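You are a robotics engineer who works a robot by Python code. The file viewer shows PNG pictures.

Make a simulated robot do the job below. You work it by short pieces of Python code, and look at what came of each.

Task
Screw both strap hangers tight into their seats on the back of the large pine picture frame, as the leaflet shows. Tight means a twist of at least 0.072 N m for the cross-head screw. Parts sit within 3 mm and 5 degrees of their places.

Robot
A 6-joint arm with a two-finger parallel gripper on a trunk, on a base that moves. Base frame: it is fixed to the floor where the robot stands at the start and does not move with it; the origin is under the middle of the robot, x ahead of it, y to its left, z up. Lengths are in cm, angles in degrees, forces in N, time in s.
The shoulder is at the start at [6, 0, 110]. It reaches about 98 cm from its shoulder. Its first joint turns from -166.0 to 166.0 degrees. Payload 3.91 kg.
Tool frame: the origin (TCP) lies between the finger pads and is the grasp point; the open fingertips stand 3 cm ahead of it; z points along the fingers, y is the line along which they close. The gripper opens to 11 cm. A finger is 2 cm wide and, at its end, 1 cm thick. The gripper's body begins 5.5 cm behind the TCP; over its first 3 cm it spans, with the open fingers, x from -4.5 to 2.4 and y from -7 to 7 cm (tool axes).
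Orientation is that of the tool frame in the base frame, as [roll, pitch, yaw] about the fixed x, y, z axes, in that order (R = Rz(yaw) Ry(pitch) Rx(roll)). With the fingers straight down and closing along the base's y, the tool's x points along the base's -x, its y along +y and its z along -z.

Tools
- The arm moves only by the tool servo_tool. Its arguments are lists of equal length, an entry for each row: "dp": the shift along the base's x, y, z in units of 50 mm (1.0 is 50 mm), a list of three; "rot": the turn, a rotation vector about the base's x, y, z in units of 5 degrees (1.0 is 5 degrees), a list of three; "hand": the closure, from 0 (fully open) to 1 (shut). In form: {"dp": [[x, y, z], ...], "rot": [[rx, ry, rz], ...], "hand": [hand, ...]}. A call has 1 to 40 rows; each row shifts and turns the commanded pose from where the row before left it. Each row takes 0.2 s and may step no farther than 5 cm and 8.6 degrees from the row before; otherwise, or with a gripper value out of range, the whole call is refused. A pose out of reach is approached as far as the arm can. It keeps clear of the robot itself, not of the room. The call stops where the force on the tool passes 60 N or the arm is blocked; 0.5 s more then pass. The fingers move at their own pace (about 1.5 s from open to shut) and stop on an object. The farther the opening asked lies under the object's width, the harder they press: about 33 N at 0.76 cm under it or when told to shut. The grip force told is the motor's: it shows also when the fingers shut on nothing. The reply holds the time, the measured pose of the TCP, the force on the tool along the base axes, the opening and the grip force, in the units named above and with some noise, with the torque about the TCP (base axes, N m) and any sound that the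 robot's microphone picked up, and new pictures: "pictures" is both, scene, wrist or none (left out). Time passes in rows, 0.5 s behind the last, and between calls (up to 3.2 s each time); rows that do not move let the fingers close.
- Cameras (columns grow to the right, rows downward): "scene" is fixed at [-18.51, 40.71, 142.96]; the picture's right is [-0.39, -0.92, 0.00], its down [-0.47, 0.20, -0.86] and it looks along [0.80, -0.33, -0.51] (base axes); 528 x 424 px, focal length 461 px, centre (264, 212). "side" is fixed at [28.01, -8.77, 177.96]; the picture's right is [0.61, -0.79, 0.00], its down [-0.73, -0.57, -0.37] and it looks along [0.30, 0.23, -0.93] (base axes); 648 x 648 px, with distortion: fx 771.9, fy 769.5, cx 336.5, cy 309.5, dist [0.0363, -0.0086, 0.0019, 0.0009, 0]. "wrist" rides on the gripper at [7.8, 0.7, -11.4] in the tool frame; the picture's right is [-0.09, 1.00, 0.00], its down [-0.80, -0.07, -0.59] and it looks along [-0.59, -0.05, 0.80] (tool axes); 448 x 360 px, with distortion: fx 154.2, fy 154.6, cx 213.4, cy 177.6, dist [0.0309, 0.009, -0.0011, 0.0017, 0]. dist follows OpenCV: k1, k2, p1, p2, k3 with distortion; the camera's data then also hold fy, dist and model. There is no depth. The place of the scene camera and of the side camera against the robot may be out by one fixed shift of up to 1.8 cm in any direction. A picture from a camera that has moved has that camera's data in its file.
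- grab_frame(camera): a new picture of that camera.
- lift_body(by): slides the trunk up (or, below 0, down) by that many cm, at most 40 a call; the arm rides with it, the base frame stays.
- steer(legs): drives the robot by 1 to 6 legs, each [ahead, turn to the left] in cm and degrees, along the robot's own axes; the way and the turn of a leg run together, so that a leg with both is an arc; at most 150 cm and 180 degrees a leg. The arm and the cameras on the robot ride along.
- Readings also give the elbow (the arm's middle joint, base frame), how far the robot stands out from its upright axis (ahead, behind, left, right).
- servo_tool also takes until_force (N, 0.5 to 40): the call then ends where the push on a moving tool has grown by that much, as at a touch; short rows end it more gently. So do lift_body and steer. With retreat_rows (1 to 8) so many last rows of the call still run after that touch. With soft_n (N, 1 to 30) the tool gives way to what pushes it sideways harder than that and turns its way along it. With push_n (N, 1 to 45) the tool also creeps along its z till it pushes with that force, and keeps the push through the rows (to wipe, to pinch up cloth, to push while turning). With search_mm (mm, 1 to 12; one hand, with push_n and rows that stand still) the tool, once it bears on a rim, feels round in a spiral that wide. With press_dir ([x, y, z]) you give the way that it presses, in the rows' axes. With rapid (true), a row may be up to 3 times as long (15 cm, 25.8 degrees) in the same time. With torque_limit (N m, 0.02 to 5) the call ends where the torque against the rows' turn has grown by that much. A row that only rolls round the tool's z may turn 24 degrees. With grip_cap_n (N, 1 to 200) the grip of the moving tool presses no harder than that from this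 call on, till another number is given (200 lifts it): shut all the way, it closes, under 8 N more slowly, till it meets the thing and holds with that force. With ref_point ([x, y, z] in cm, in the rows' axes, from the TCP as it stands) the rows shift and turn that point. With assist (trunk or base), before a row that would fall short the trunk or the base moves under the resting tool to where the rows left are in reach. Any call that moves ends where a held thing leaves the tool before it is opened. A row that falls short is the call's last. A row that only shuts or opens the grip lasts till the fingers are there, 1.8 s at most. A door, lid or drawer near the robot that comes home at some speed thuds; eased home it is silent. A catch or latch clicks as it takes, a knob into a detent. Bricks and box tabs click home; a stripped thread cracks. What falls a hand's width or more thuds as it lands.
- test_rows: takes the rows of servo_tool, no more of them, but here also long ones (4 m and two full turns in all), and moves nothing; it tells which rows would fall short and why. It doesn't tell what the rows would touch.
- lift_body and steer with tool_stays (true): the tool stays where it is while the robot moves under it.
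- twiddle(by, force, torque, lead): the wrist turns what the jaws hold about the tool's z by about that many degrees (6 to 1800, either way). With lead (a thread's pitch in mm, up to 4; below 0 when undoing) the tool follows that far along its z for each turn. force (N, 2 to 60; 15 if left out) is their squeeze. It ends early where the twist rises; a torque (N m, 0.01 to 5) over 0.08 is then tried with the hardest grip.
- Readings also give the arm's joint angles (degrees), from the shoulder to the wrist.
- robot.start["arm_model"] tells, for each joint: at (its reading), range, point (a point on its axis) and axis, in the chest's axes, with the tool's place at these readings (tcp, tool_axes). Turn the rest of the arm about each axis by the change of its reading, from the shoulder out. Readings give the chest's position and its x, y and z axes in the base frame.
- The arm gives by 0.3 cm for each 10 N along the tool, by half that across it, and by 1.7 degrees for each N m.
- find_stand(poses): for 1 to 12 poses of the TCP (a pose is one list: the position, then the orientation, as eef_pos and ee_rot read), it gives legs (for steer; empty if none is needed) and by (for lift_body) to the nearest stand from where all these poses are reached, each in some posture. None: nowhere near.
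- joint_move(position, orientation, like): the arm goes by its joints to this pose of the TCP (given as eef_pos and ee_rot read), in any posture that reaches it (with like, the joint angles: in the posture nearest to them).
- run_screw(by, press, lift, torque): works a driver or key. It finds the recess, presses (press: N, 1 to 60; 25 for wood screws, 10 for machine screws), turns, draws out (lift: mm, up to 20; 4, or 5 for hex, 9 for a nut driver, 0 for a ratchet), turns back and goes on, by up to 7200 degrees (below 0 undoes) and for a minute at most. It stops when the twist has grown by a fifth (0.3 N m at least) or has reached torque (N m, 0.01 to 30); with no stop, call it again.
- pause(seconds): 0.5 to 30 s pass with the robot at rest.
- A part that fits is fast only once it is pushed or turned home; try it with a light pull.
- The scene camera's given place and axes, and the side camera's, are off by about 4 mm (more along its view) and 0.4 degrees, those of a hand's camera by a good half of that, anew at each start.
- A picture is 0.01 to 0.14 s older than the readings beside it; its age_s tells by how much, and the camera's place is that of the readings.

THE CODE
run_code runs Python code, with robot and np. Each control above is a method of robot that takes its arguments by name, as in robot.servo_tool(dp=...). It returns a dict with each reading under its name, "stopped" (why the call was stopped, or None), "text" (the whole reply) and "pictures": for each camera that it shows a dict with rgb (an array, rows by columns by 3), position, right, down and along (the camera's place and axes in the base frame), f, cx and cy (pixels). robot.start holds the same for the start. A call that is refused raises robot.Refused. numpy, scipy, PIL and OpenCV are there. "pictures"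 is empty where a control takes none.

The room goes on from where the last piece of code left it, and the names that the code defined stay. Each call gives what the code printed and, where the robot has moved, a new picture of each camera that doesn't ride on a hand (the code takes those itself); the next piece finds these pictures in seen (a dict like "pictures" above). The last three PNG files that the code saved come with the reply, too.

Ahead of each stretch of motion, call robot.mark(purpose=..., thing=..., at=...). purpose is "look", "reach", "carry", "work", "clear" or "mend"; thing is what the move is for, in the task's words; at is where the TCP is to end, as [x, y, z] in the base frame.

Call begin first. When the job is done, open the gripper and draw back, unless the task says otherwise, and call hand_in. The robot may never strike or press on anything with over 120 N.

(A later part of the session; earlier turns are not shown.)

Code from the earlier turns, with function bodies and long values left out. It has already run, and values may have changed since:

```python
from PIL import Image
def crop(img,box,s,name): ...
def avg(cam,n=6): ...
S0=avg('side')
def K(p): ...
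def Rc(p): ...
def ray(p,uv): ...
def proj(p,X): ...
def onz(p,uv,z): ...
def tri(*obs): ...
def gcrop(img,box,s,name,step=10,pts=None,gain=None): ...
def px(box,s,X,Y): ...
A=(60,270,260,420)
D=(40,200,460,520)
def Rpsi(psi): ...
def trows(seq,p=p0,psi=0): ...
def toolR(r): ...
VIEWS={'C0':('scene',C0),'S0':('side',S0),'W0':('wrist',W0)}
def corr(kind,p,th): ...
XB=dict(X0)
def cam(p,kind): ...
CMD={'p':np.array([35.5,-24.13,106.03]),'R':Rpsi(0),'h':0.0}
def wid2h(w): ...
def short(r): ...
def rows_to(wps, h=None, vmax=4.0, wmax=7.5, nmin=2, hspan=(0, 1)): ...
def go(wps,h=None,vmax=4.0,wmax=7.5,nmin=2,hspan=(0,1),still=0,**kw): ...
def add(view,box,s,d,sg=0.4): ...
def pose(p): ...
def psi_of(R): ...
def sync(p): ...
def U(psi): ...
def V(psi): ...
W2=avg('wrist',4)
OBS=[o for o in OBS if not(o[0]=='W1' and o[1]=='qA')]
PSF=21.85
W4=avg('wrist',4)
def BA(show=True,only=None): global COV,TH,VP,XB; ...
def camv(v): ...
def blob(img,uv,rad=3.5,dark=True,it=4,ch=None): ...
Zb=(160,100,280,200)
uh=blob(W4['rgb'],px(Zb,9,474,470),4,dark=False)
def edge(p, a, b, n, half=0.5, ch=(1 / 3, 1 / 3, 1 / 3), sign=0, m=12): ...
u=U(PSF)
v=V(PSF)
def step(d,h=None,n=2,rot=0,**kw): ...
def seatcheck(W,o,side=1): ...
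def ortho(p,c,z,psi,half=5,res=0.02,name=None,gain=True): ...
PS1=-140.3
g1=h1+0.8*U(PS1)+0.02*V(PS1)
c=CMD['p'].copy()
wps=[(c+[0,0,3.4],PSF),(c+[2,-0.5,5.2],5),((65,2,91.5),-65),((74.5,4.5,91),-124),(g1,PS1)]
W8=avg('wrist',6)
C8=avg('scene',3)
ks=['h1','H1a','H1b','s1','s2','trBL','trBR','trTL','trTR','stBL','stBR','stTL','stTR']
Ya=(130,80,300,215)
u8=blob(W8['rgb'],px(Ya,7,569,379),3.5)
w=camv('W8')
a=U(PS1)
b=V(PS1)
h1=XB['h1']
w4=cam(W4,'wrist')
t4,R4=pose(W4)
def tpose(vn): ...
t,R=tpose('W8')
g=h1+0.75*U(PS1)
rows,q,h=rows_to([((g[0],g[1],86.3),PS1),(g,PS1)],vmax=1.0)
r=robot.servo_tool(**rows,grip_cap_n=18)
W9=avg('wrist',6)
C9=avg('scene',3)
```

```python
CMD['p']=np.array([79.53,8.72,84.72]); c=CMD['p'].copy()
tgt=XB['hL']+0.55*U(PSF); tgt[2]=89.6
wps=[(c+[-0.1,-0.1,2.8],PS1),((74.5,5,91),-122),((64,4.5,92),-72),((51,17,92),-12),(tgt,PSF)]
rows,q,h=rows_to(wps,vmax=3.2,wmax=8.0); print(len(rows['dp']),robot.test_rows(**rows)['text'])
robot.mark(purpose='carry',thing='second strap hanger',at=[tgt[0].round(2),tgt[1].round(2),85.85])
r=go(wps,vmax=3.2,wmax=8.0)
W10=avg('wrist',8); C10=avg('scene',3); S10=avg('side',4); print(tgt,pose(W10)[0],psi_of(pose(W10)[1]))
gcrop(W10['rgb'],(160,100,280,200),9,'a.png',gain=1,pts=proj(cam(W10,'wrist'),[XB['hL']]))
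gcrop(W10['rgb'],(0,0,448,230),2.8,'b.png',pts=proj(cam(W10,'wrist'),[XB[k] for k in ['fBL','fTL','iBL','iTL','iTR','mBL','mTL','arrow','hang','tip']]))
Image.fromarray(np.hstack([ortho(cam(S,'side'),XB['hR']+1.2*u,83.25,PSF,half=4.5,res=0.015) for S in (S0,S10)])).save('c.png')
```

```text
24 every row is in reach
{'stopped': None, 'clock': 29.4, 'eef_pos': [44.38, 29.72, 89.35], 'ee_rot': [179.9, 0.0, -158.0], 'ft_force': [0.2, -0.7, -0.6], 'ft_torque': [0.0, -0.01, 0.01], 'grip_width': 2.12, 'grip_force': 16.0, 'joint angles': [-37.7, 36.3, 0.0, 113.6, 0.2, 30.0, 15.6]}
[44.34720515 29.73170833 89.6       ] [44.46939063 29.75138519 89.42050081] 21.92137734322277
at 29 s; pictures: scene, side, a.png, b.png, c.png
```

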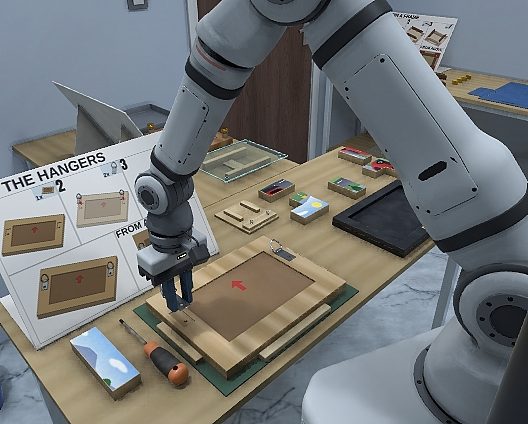

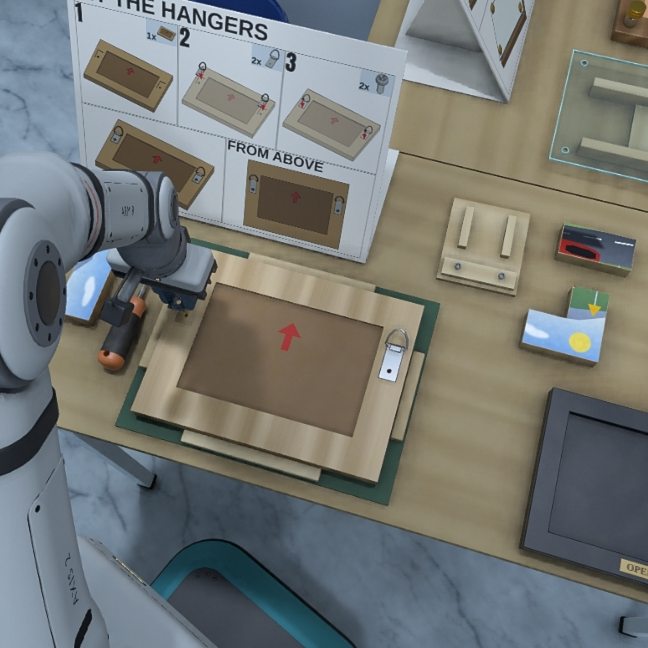

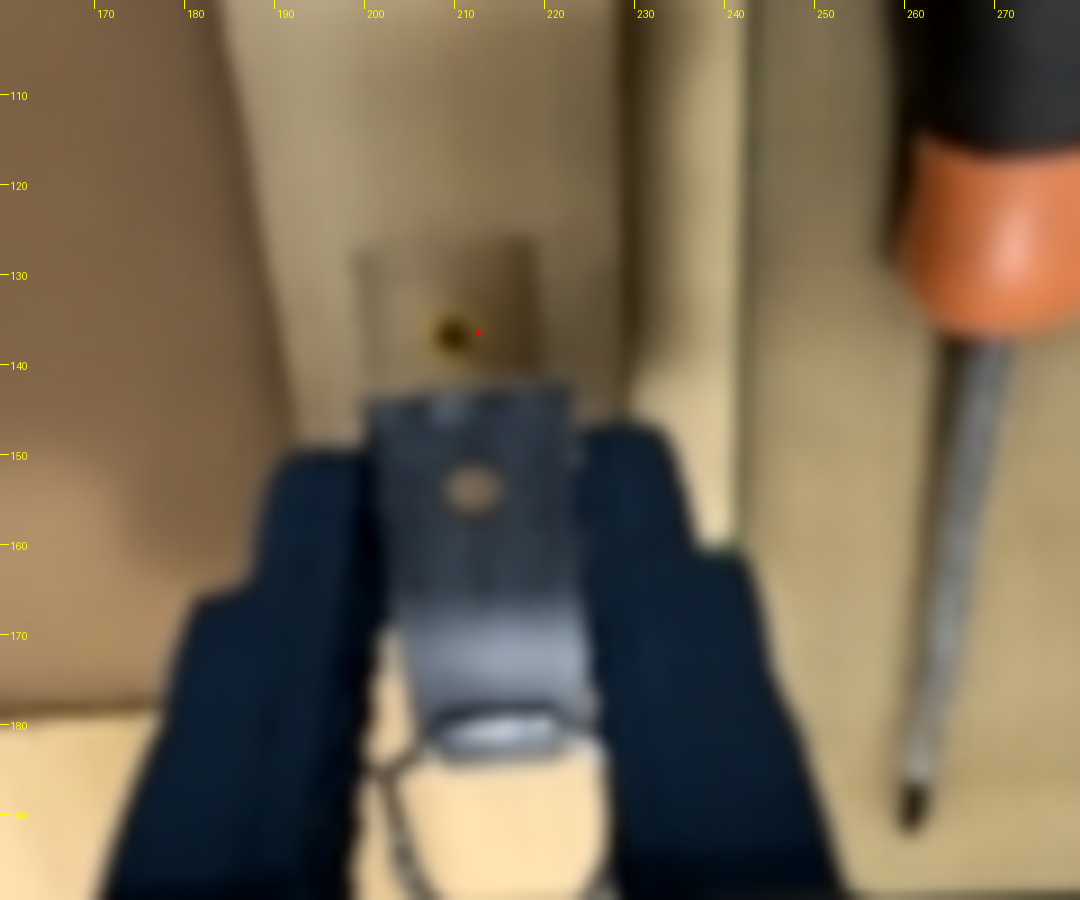

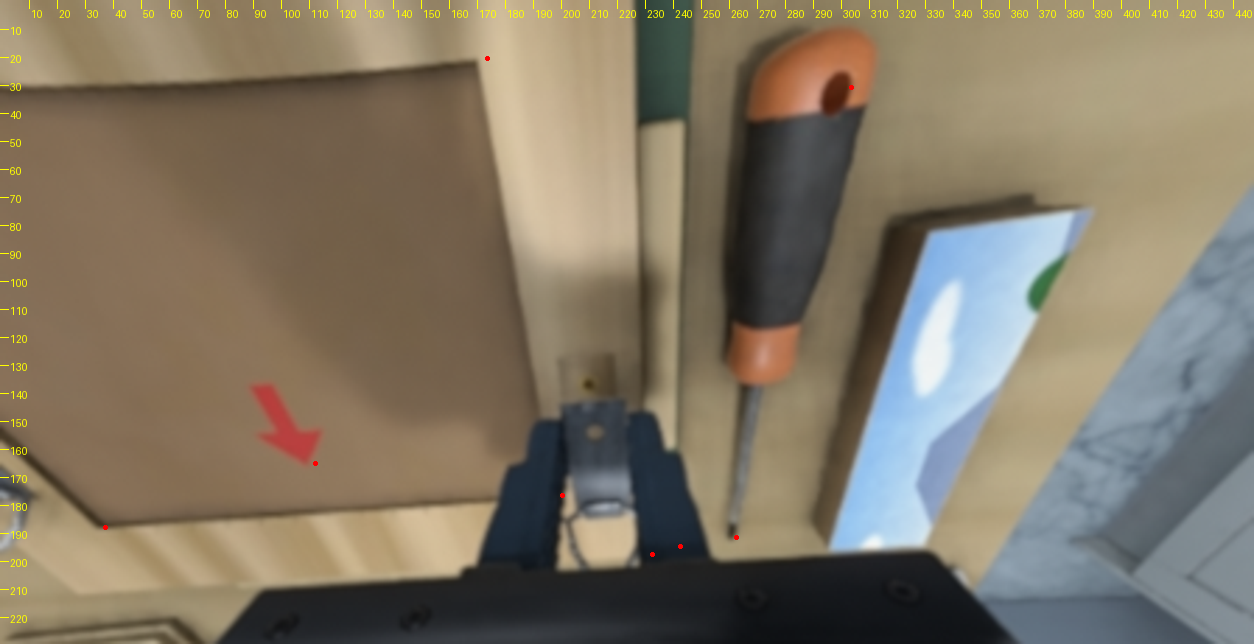

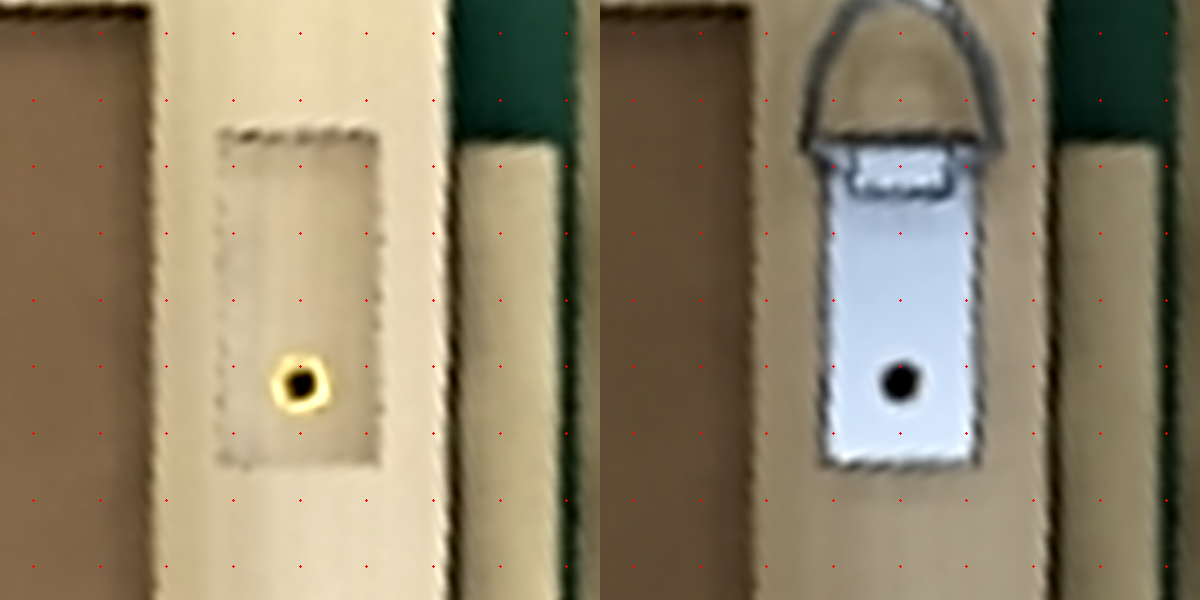

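```python
VIEWS['W10']=('wrist',W10)
uh2=blob(W10['rgb'],px(Zb,9,474,489),4,dark=False); ui=blob(W10['rgb'],px(Zb,9,453,336),4); print(uh2,ui)
OBS.append(('W10','hL',tuple(ui),0.2))
add('W10',(0,0,448,230),2.8,{'iBL':(478,60),'arrow':(308,464),'iTR':(100,527),'tip':(732,539),'bA':(929,232),'bB':(1094,207)},0.6)
add('W10',(0,0,448,230),2.8,{'hang':(837,93)},1.5)
add('S0',D,3,{'bA':(147,362),'bB':(44,334)},0.5); add('C0',A,6,{'bA':(479,622),'bB':(318,727)},0.5)
import inspect
src=None
BA(only=['hR','hL','fTL','h1','h2','s1','s2','stBL','tip','hang','neck'])
w=camv('W10'); t,R=tpose('W10'); zf=XB['fTL'][2]
oL=XB['hL'].copy(); oL[2]=zf
H=onz(w,uh2,t[2]-2.2); I=onz(w,ui,XB['hL'][2]); print(H,I,(I-H)@u,(I-H)@v,'hole in tool',R.T@(H-t))
def seatcheck(w,t,o,side,uh,zt):
    ei=edge(w,o-6*u+2.2*v*side,o-1.5*u+2.2*v*side,v,sign=-side); eo=edge(w,o-6*u-2.2*v*side,o-1.5*u-2.2*v*side,v,sign=side); ef=edge(w,o+5.7*u+6*v*side,o+5.7*u+12*v*side,u,sign=1)
    H=onz(w,uh,t[2]-zt); print(t.round(2),'inner',ei,'outer',eo,'far',ef,'hole',round((H-o)@u,3),round((H-o)@v,3))
seatcheck(w,t,oL,-1,uh2,2.2)
print('seat',edge(w,oL-1.1*u-1.17*v,oL+0.2*u-1.17*v,v,0.35,sign=-1),edge(w,oL-1.1*u+1.17*v,oL+0.2*u+1.17*v,v,0.35,sign=1),edge(w,oL-1.26*u-1*v,oL-1.26*u+1*v,u,0.35,sign=-1))
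ch=(1,0,-1)
print('plate end',edge(w,H-1.2*u-0.9*v+[0,0,-.1],H-1.2*u+0.9*v+[0,0,-.1],u,0.4,ch,-1),'sides',edge(w,H-1.1*u-1.1*v,H-0.7*u-1.1*v,v,0.4,ch,-1),edge(w,H-1.1*u+1.1*v,H-0.7*u+1.1*v,v,0.4,ch,1))
```

```text
[211.94960492 153.82510758] [209.85807481 136.94420502]
cost 52.9 n 435
th [-0.94 -0.49  0.15  0.08 -0.14  0.3   0.17  0.13 -0.2  -0.18  0.12  0.08  0.11  0.06  0.24  0.04  0.09  0.22 -0.03  0.04  0.24]
sd [0.35 0.29 0.39 0.25 0.27 0.39 0.11 0.11 0.11 0.28 0.26 0.36 0.16 0.14 0.07 0.04 0.14 0.2  0.13 0.07 0.08]
W0 [ 0.02  0.   -0.01 -0.   -0.02 -0.01]
W1 [ 0.03 -0.05  0.02 -0.01 -0.01  0.01]
W2 [-0.03  0.05 -0.05  0.01  0.01  0.02]
W4 [-0.1   0.05 -0.01  0.02  0.02 -0.01]
W8 [ 0.   -0.03  0.07 -0.01  0.01 -0.01]
W10 [ 0.06 -0.   -0.   -0.   -0.02  0.01]
hR [54.27  3.71 83.23] [0.07 0.05 0.26]
hL [43.97 29.32 83.23] [0.07 0.07 0.26]
fTL [52.38 35.11 83.31] [0.08 0.08 0.25]
h1 [79.99  9.01 82.62] [0.04 0.04 0.25]
h2 [78.9   1.62 82.62] [0.05 0.04 0.25]
s1 [72.2   5.39 82.8 ] [0.04 0.05 0.25]
s2 [74.65 -0.12 82.79] [0.05 0.04 0.25]
stBL [70.3   6.65 82.12] [0.04 0.05 0.25]
tip [51.49 40.39 81.24] [0.17 0.15 0.34]
hang [33.68 33.6  83.71] [0.1  0.12 0.3 ]
neck [42.22 36.72 82.06] [0.18 0.18 0.37]
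[('C0', 'neck', [1.7, 0.7]), ('S0', 'neck', [-0.3, -1.3]), ('W2', 'qC', [-0.5, 1.6]), ('W8', 's1', [0.2, -1.1]), ('W8', 'qB', [-1.3, -0.0])]
[43.99412625 29.59852871 87.22061362] [43.97528741 29.30888039 83.23223437] -0.12528619587903952 -0.2618289896701664 hole in tool [ 0.49892064 -0.0327869   2.19977618]
[44.45 29.81 89.42] inner [-0.027 -0.022 -0.023] outer [-0.031 -0.017 -0.028] far [0.008 0.016 0.012] hole 0.13 0.25
seat [-0.035 -0.056 -0.044] [-0.018 -0.014 -0.016] [-0.102 -0.003 -0.027]
plate end [0.107 0.1   0.105] sides [0.031 0.038 0.035] [0.01  0.006 0.007]
at 29 s; pictures: none, as the robot has not moved
```

```python
lat=(-0.12*u-0.29*v)/5
robot.mark(purpose='carry',thing='second strap hanger',at=[44.45,29.45,85.85])
zs=[-0.5,-0.5,-0.5,-0.5,-0.5,-0.4,-0.25]+[-0.1]*9; n=len(zs)
dp=[[lat[0]/3*(i<3),lat[1]/3*(i<3),z/5] for i,z in enumerate(zs)]
r=robot.servo_tool(dp=dp,rot=[[0,0,0]]*n,hand=[1.0]*n,until_force=2); short(r)
W11=avg('wrist',8); t,R=pose(W11); CMD['p']=CMD['p']+lat*5; CMD['p'][2]=t[2]
seatcheck(cam(W11,'wrist'),t,oL,-1,uh2,2.2)
gcrop(W11['rgb'],(194,135,230,162),28,'a.png',gain=1,step=5)
```

```text
{'stopped': "stopped in row 15: the force on the tool changed by as much as was asked; the commanded pose now lies on the row's line, as far along as the tool got", 'clock': 32.8, 'eef_pos': [44.31, 29.44, 85.83], 'ee_rot': [179.9, 0.1, -158.1], 'ft_force': [-0.4, -0.8, 0.8], 'ft_torque': [-0.02, 0.01, -0.06], 'grip_width': 2.12, 'grip_force': 16.1, 'joint angles': [-37.4, 40.4, 0.0, 113.9, 0.3, 25.6, 15.4]}
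[44.41 29.43 85.79] inner [-0.055 -0.046 -0.051] outer [-0.053 -0.039 -0.052] far [0.014 0.006 0.012] hole -0.038 -0.088
at 33 s; pictures: scene, side, a.png
```

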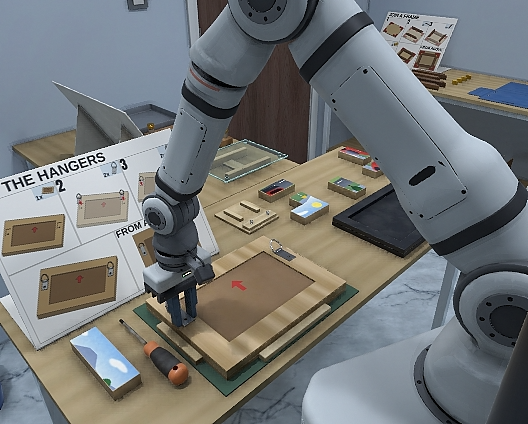

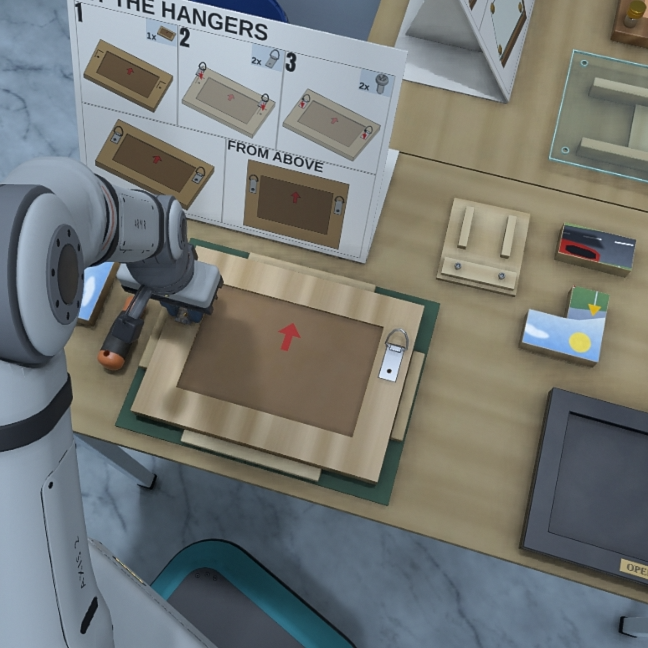

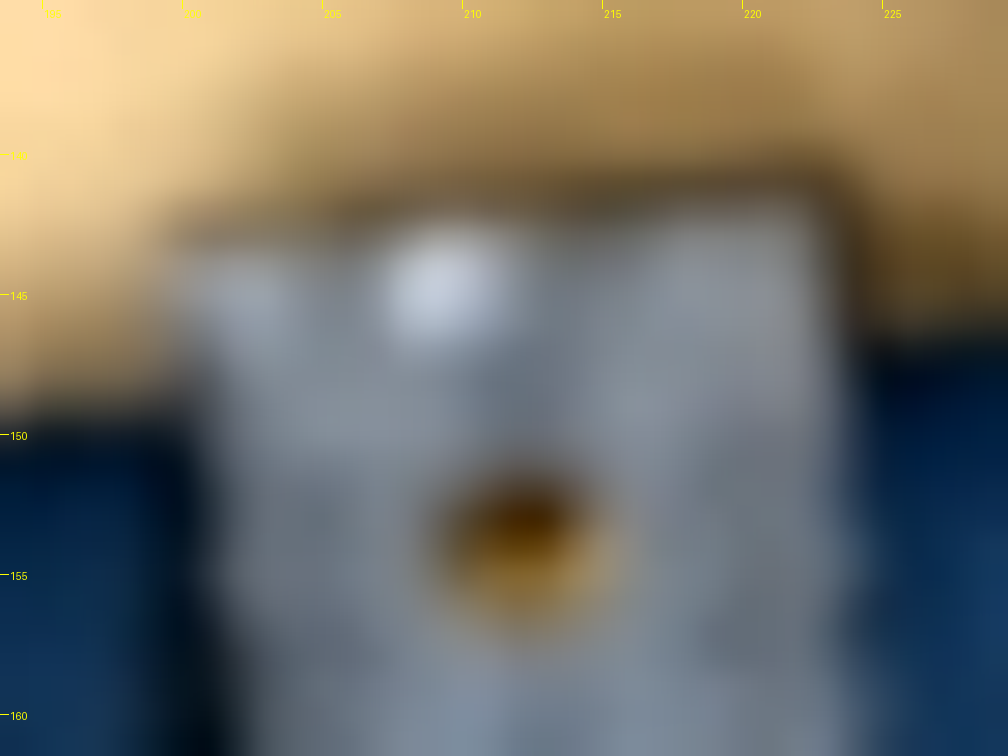

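```python
robot.mark(purpose='clear',thing='second strap hanger',at=CMD['p'].round(2).tolist())
r=step(0.02*u+np.array([0,0,0.02]),h=wid2h(2.9),n=2)
W12=avg('wrist',8); C12=avg('scene',3)
gcrop(W12['rgb'],(170,115,260,200),11,'a.png',gain=1)
gcrop(C12['rgb'],(150,280,220,340),13,'c.png')
gcrop(W2['rgb'],(190,85,230,115),25,'b.png',step=5)
```

```text
{'stopped': None, 'clock': 33.6, 'eef_pos': [44.39, 29.49, 85.95], 'ee_rot': [179.9, 0.0, -158.1], 'ft_force': [-0.2, -0.3, 0.5], 'ft_torque': [0.02, -0.01, 0.01], 'grip_width': 2.92, 'grip_force': 0.1, 'joint angles': [-37.4, 40.3, 0.0, 113.9, 0.3, 25.7, 15.4]}
at 34 s; pictures: scene, side, a.png, c.png, b.png
```

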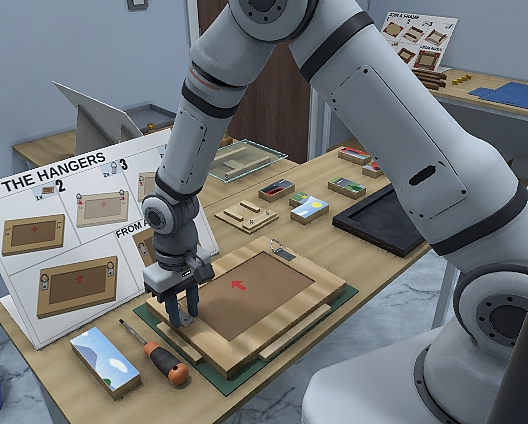

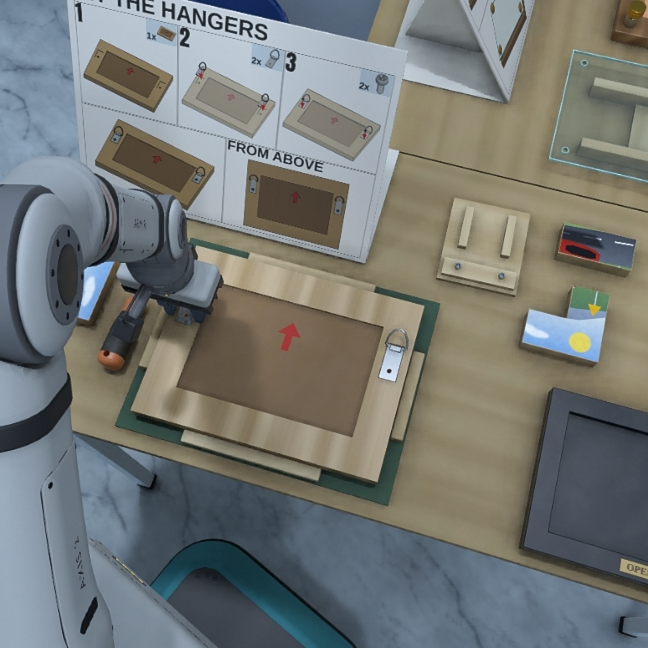

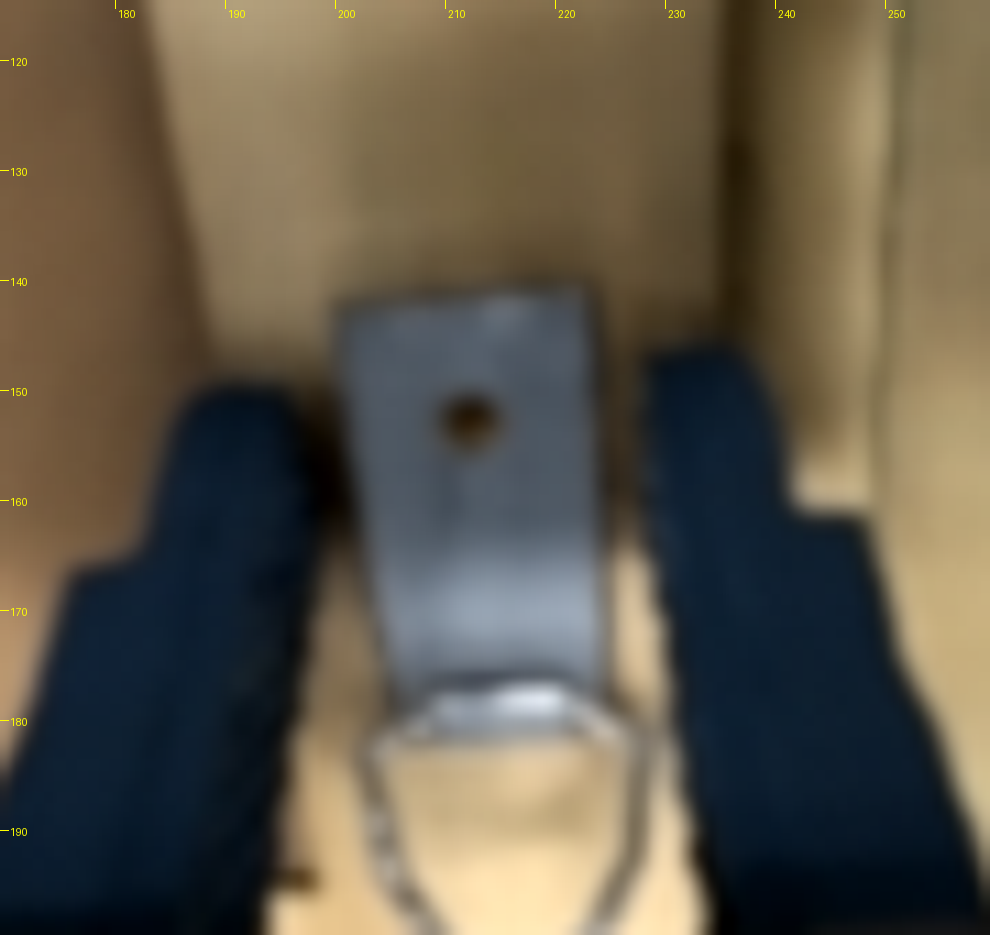

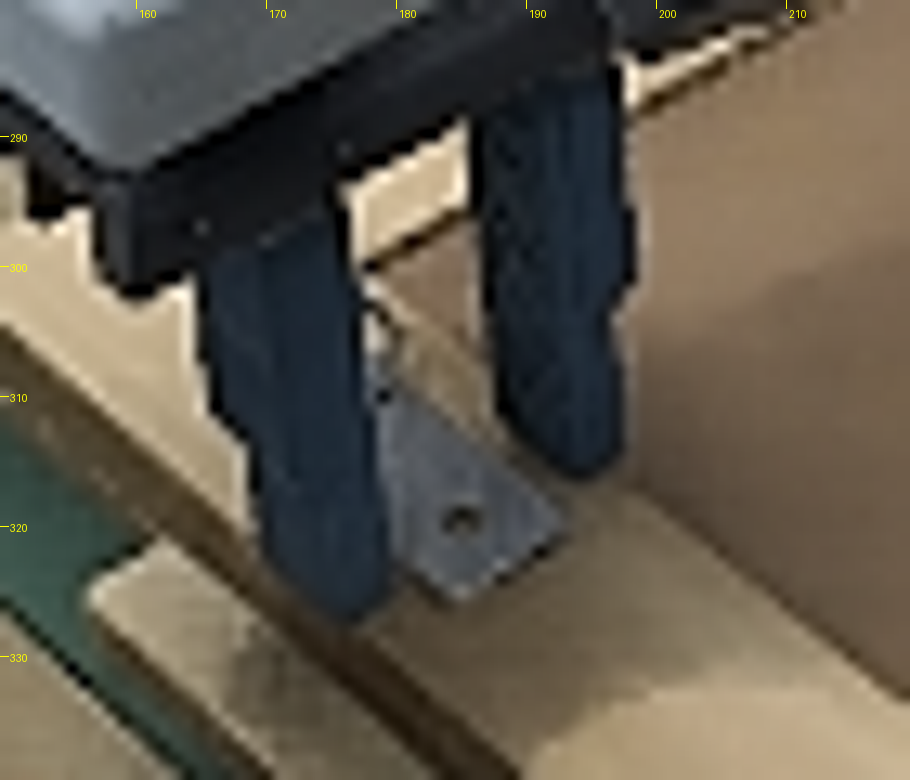

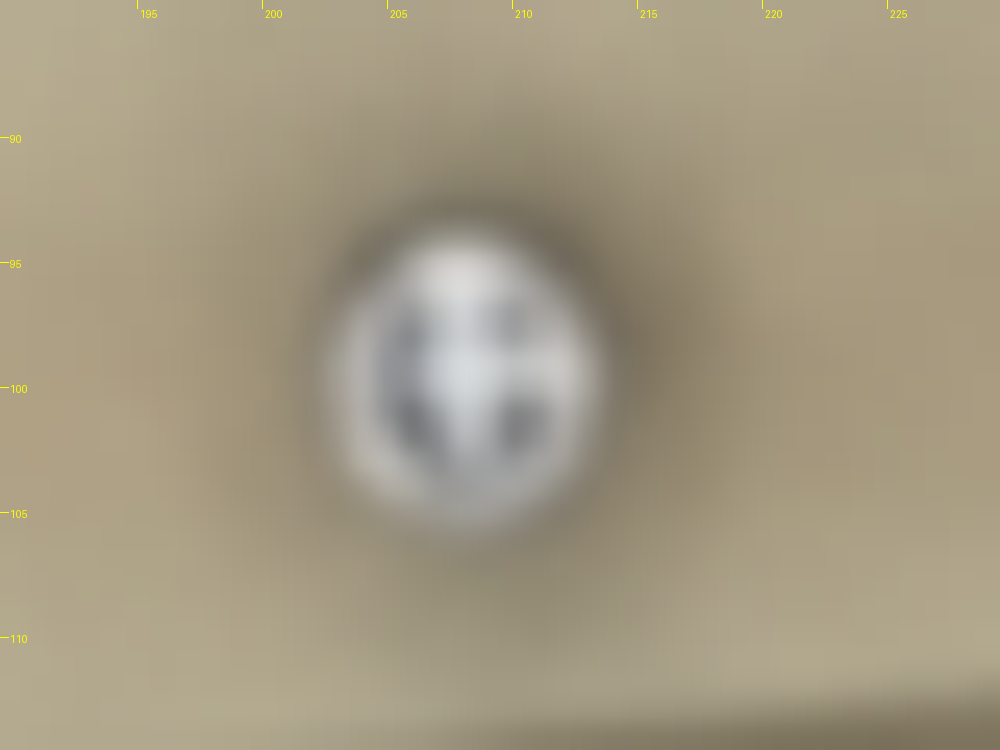

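```python
c=CMD['p'].copy()
tgt=XB['s1'].copy(); tgt[2]=86.5
wps=[(c+[0,0,3.3],PSF),(c+[3,-4,5.5],PSF),((62,9.5,91),PSF),((71.6,5.5,88.5),PSF),(tgt,PSF)]
robot.mark(purpose='reach',thing='cross-head screw',at=[tgt[0].round(2),tgt[1].round(2),85.0])
r=go(wps,h=wid2h(1.8),vmax=3.2,hspan=(0.25,0.7))
W13=avg('wrist',8); C13=avg('scene',4); S13=avg('side',4); print(tgt,pose(W13)[0],psi_of(pose(W13)[1]))
Zc=(130,115,250,200)
gcrop(W13['rgb'],Zc,9,'a.png',gain=1,pts=proj(cam(W13,'wrist'),[XB[k] for k in ['s1','s2','stBL','stBR','stTL','stTR','trBL','trBR']]))
gcrop(C13['rgb'],(230,195,280,235),18,'b.png')
Image.fromarray(np.hstack([ortho(cam(S,'side'),XB['hL']+1.2*u,83.3,PSF,half=4.5,res=0.015) for S in (S0,S13)])).save('c.png')
```

```text
{'stopped': None, 'clock': 37.4, 'eef_pos': [72.23, 5.3, 86.42], 'ee_rot': [-180.0, 0.2, -158.0], 'ft_force': [0.3, -0.1, -0.4], 'ft_torque': [0.02, -0.02, 0.0], 'grip_width': 1.87, 'grip_force': 0.1, 'joint angles': [-4.5, 57.8, 0.0, 72.8, 0.0, 49.3, -17.5]}
[72.20208405  5.39417383 86.5       ] [72.31148188  5.31541498 86.39725459] 22.033853013075838
at 37 s; pictures: scene, side, a.png, b.png, c.png
```

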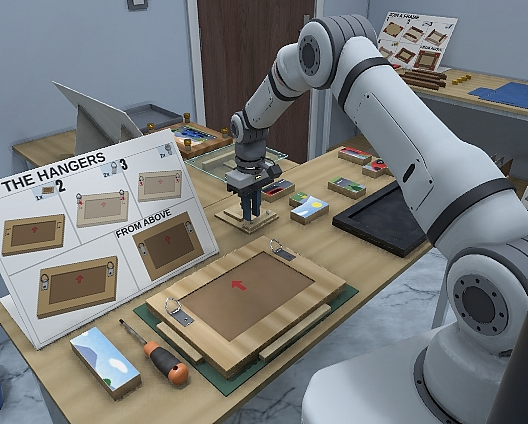

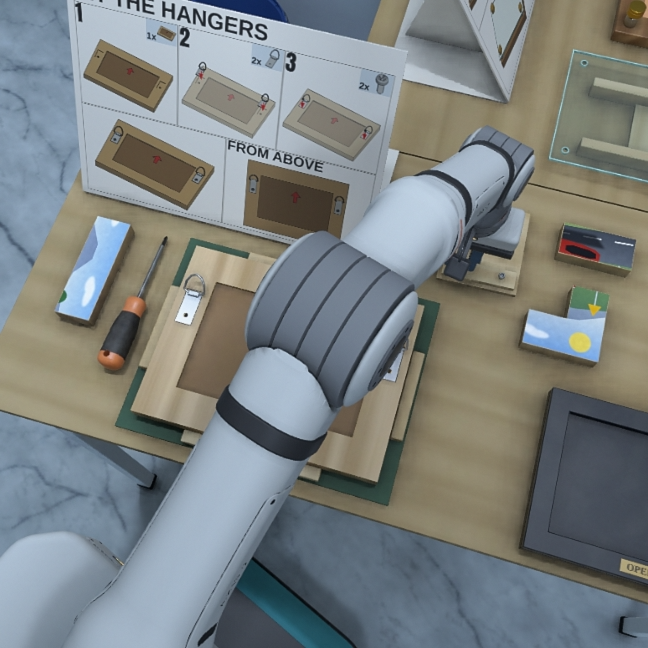

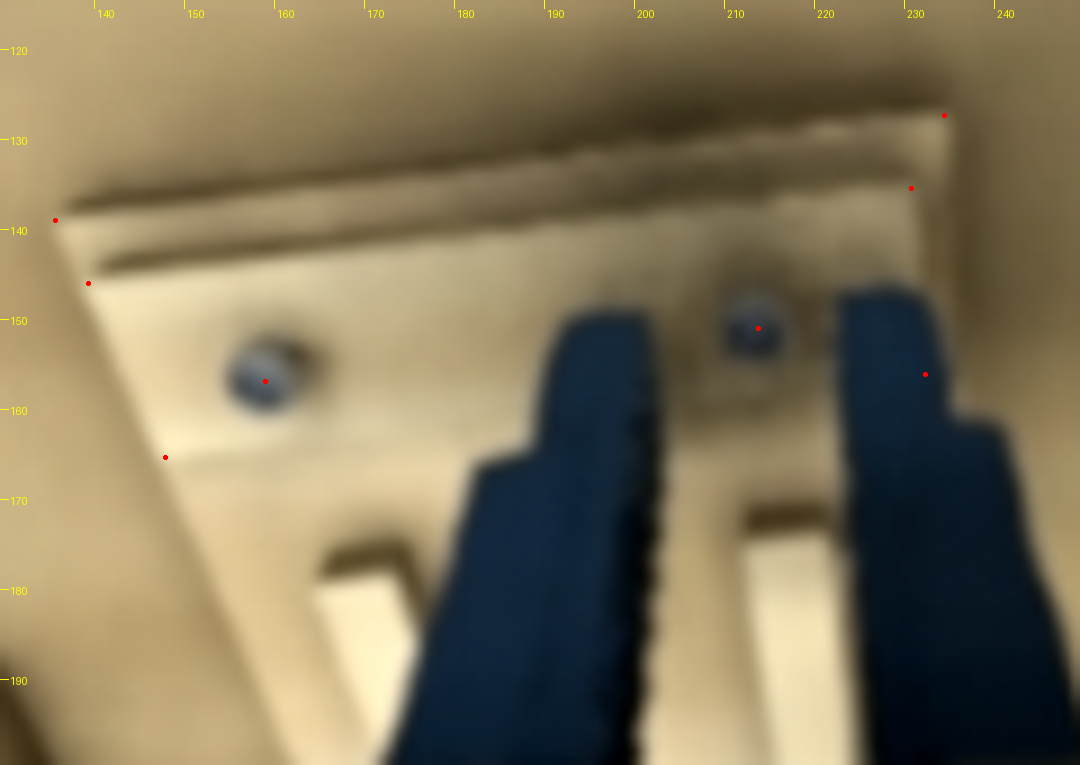

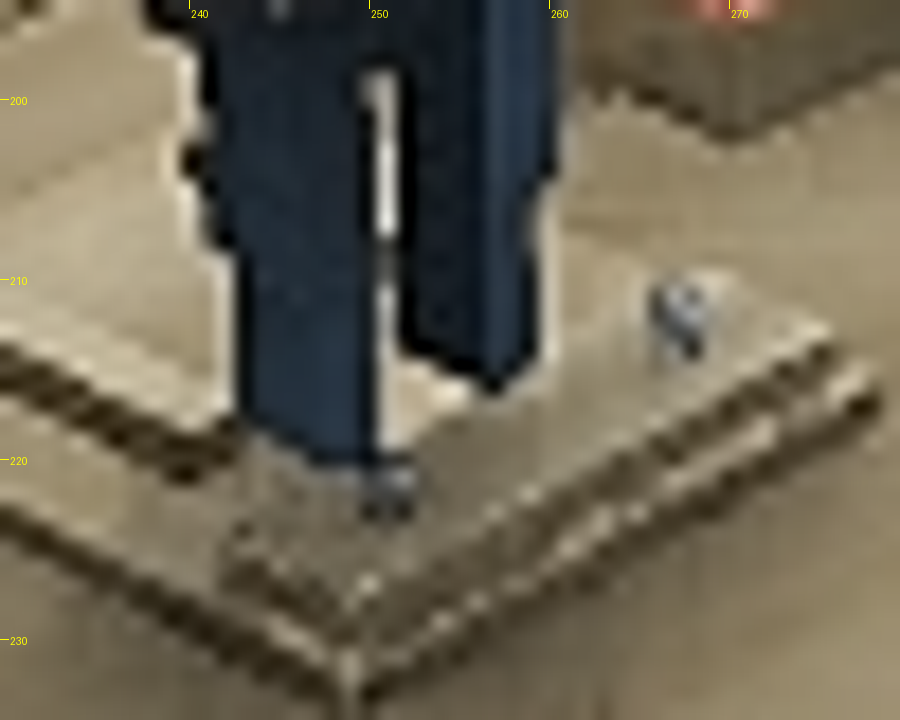

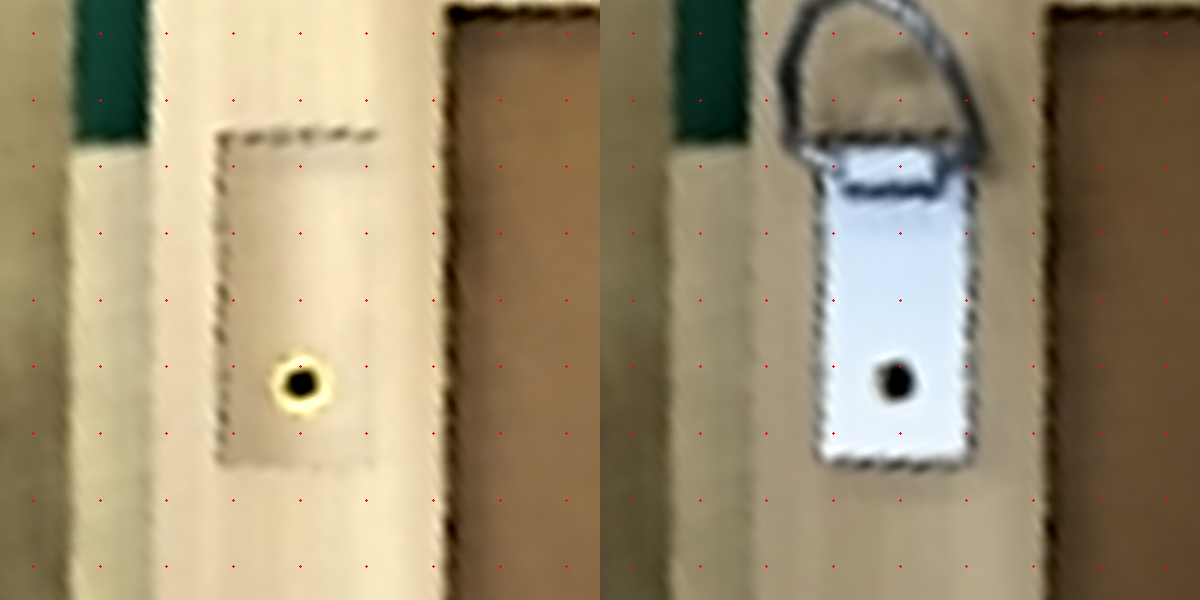

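```python
VIEWS['W13']=('wrist',W13)
def blobc(img,uv,rad):  # centre of the bluish (steel) area
    return blob(img,uv,rad,dark=False,ch=(-1,0,1))
a1=blobc(W13['rgb'],px(Zc,9,756,328),5.5); a2=blobc(W13['rgb'],px(Zc,9,263,376),5.5); print(a1,a2)
new={('W13','s1'):a1,('W13','s2'):a2}
for vn,k,rad in [('W1','s1',6),('W1','s2',6),('W2','s1',7.5),('W2','s2',7.5),('W8','s1',4.5),('S0','s1',4.5),('S0','s2',4.5)]:
    old=[o for o in OBS if o[0]==vn and o[1]==k][0][2]; q=blobc(VIEWS[vn][1]['rgb'],old,rad); print(vn,k,np.round(old,2),q.round(2)); new[(vn,k)]=q
OBS=[o for o in OBS if (o[0],o[1]) not in new]+[(a,b,tuple(q),0.25) for (a,b),q in new.items()]
add('W13',Zc,9,{'trBL':(949,111),'trBR':(52,218),'stBL':(914,183),'stBR':(88,281),'stTR':(163,459)},0.45)
BA(only=['hR','hL','fTL','h1','s1','s2','stBL','trBL'])
w=camv('W13'); t,R=tpose('W13'); print(t,'screw in tool',R.T@(XB['s1']-t),R.T@(onz(w,a1,XB['s1'][2])-t))
gcrop(W13['rgb'],(145,140,225,170),15,'a.png',step=5,gain=1,pts=[a1,a2])
```

```text
[213.35709889 151.30076496] [158.54479348 156.98527714]
W1 s1 [267.5   80.94] [267.14  81.05]
W1 s2 [211.83  87.06] [211.62  87.54]
W2 s1 [287.83  91.17] [288.1   91.13]
W2 s2 [208.17  99.5 ] [208.06  99.75]
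W8 s1 [200.93 192.21] [201.24 191.77]
S0 s1 [457.25 265.5 ] [457.72 265.01]
S0 s2 [501.12 275.5 ] [501.69 275.05]
cost 53.4 n 455
th [-0.94 -0.47  0.14  0.09 -0.14  0.32  0.17  0.12 -0.2  -0.19  0.11  0.09  0.13  0.05  0.24  0.04  0.09  0.24 -0.05  0.03  0.24]
sd [0.35 0.29 0.39 0.25 0.27 0.39 0.11 0.11 0.11 0.28 0.26 0.36 0.16 0.14 0.07 0.04 0.14 0.2  0.12 0.07 0.08]
W0 [ 0.02  0.   -0.02 -0.   -0.02 -0.01]
W1 [ 0.03 -0.06  0.   -0.02 -0.01  0.  ]
W2 [-0.03  0.04 -0.05  0.    0.01  0.02]
W4 [-0.1   0.05 -0.01  0.02  0.03 -0.01]
W8 [-0.   -0.03  0.07 -0.01  0.01 -0.  ]
W10 [ 0.06 -0.01 -0.01 -0.   -0.02  0.01]
W13 [-0.    0.02  0.03  0.01 -0.    0.  ]
hR [54.26  3.71 83.23] [0.07 0.05 0.26]
hL [43.97 29.32 83.23] [0.07 0.06 0.26]
fTL [52.38 35.11 83.3 ] [0.08 0.08 0.25]
h1 [79.98  9.01 82.61] [0.04 0.04 0.25]
s1 [72.21  5.36 82.89] [0.04 0.04 0.25]
s2 [74.67 -0.13 82.89] [0.04 0.04 0.25]
stBL [70.3   6.65 82.11] [0.04 0.04 0.25]
trBL [69.63  6.89 81.33] [0.04 0.04 0.25]
[('C0', 'neck', [1.7, 0.7]), ('S0', 'neck', [-0.3, -1.3]), ('W2', 'qC', [-0.5, 1.6]), ('W8', 'qB', [-1.3, -0.0])]
[72.3380922   5.32255235 86.38607064] screw in tool [0.10803727 0.07986261 3.49493048] [0.09656057 0.06522912 3.49493604]
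at 37 s; pictures: a.png
```

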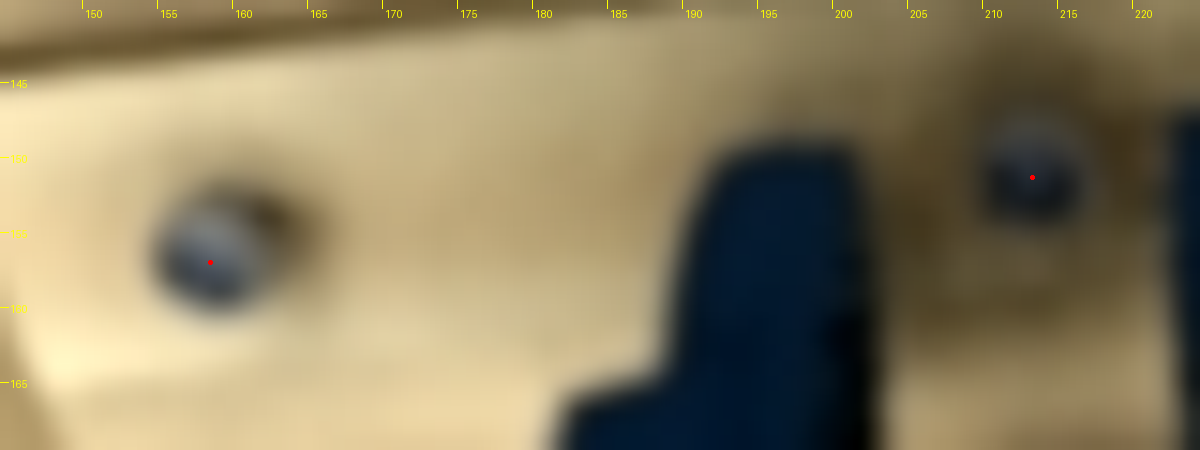

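```python
d=-0.10*u+0.07*v+np.array([0,0,-1.22]); g=CMD['p']+d
robot.mark(purpose='reach',thing='cross-head screw',at=g.round(2).tolist())
fr=[(.5,.25),(.5,.35),(0,.25),(0,.15),(0,0),(0,0)]
r=robot.servo_tool(dp=[[d[0]*a/5,d[1]*a/5,d[2]*b/5] for a,b in fr],rot=[[0,0,0]]*6,hand=[CMD['h']]*5+[1.0],grip_cap_n=15); short(r); CMD['p']=g; CMD['h']=1.0
W14=avg('wrist',8); C14=avg('scene',4); t,R=pose(W14); print(g,t)
w=cam(W14,'wrist')
gcrop(W14['rgb'],(185,135,240,180),20,'a.png',gain=1,step=5,pts=proj(w,[t+R@np.array([0,0,z]) for z in (2.0,2.29,2.54,3.0,3.5)]))
gcrop(C14['rgb'],(230,195,280,235),18,'b.png')
```

```text
{'stopped': None, 'clock': 39.4, 'eef_pos': [71.88, 5.27, 85.15], 'ee_rot': [-180.0, 0.2, -158.0], 'ft_force': [-0.8, -0.2, -0.3], 'ft_torque': [-0.01, 0.04, 0.03], 'grip_width': 0.81, 'grip_force': 24.3, 'joint angles': [-4.6, 58.6, 0.0, 73.3, 0.0, 48.0, -17.4]}
[72.08321545  5.42192734 85.28      ] [72.14488284  5.2584644  85.31930549]
at 39 s; pictures: scene, side, a.png, b.png
```

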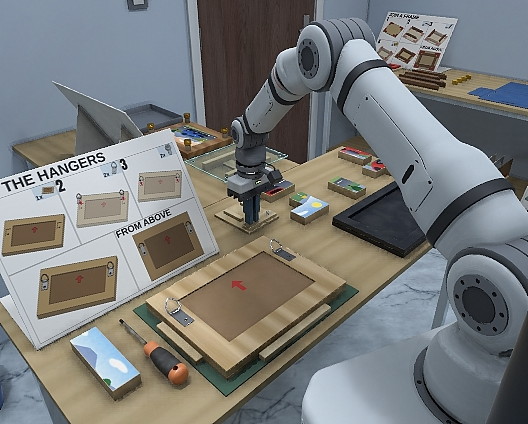

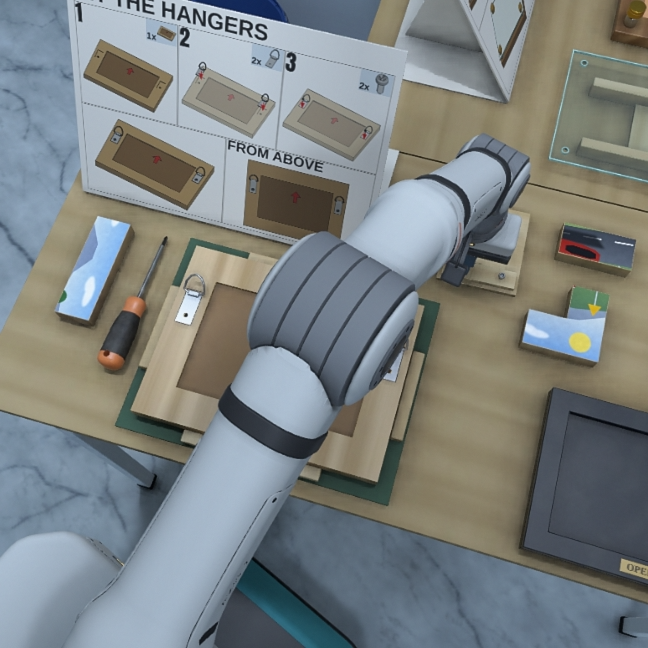

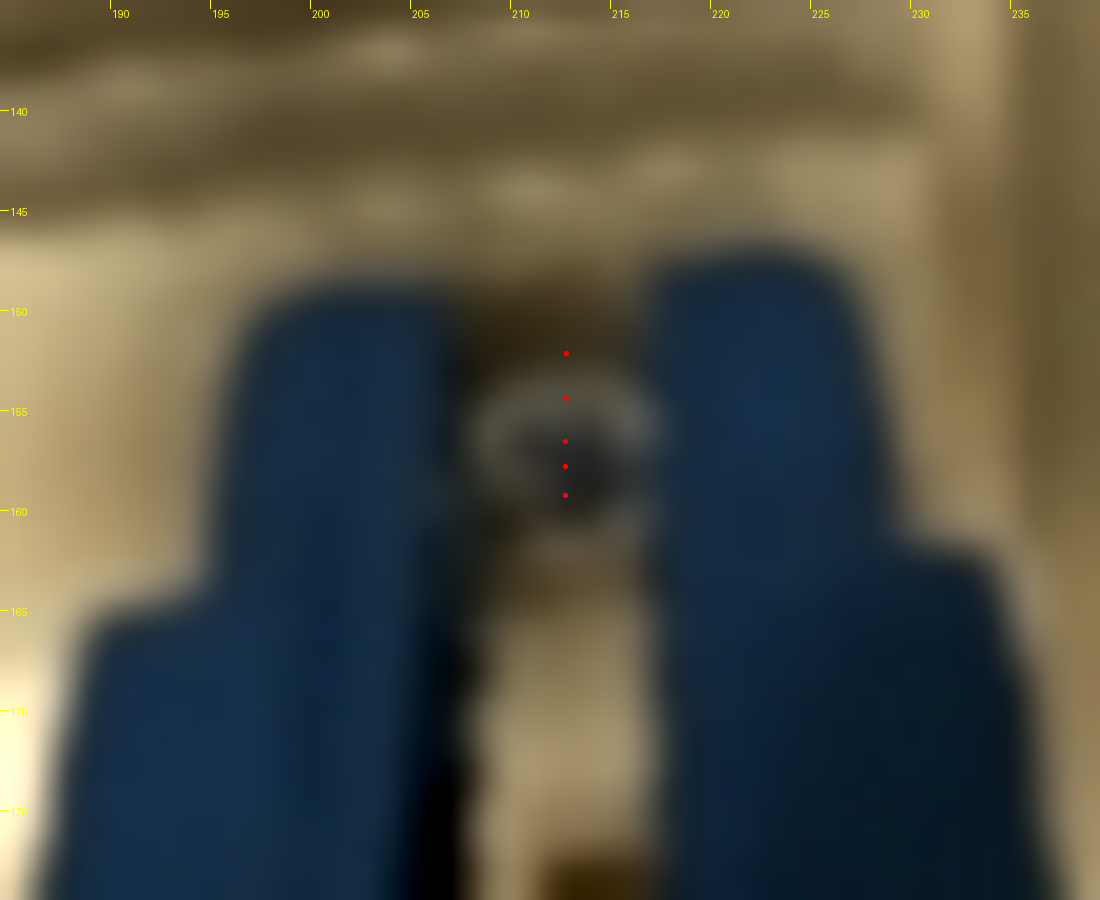

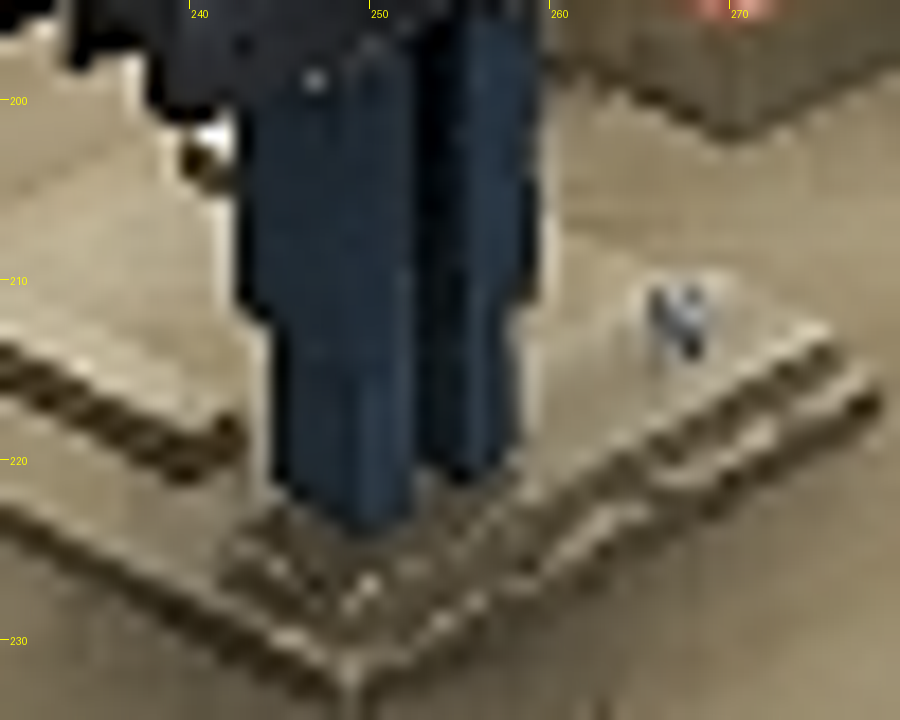

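```python
c=CMD['p'].copy()
tgt=XB['hR'].copy(); tgt[2]=88.3
wps=[(c+[0,0,1.2],PSF),(c+[0,0,2.4],PSF),(c+[-3,-0.2,5.2],PSF),((58,4.4,91.3),PSF),((tgt[0]+0.3,tgt[1]+0.05,89.7),PSF),(tgt,PSF)]
robot.mark(purpose='carry',thing='cross-head screw',at=[tgt[0].round(2),tgt[1].round(2),87.0])
r=go(wps,vmax=2.0)
W15=avg('wrist',10); C15=avg('scene',6); t,R=pose(W15); print(tgt,t)
w=cam(W15,'wrist')
gcrop(W15['rgb'],(185,125,240,170),20,'a.png',gain=1,step=5,pts=proj(w,[t+R@np.array([0,0,z]) for z in (2.29,3.0,3.5,4.0)]+[XB['hR']+[0,0,.15]]))
gcrop(C15['rgb'],(265,225,310,265),20,'b.png',step=5,pts=proj(cam(C15,'scene'),[t+R@np.array([0,0,z]) for z in (2.54,3.0,3.5,4.0)]+[XB['hR']+[0,0,.15]]))
```

```text
{'stopped': None, 'clock': 42.5, 'eef_pos': [54.08, 3.79, 88.4], 'ee_rot': [-180.0, 0.2, -158.0], 'ft_force': [-0.5, -0.1, 0.8], 'ft_torque': [0.02, 0.03, -0.02], 'grip_width': 0.79, 'grip_force': 23.9, 'joint angles': [-4.4, 37.3, 0.0, 114.1, 0.1, 28.5, -17.6]}
[54.26444107  3.71430427 88.3       ] [54.24128679  3.75401325 88.34975041]
at 43 s; pictures: scene, side, a.png, b.png
```

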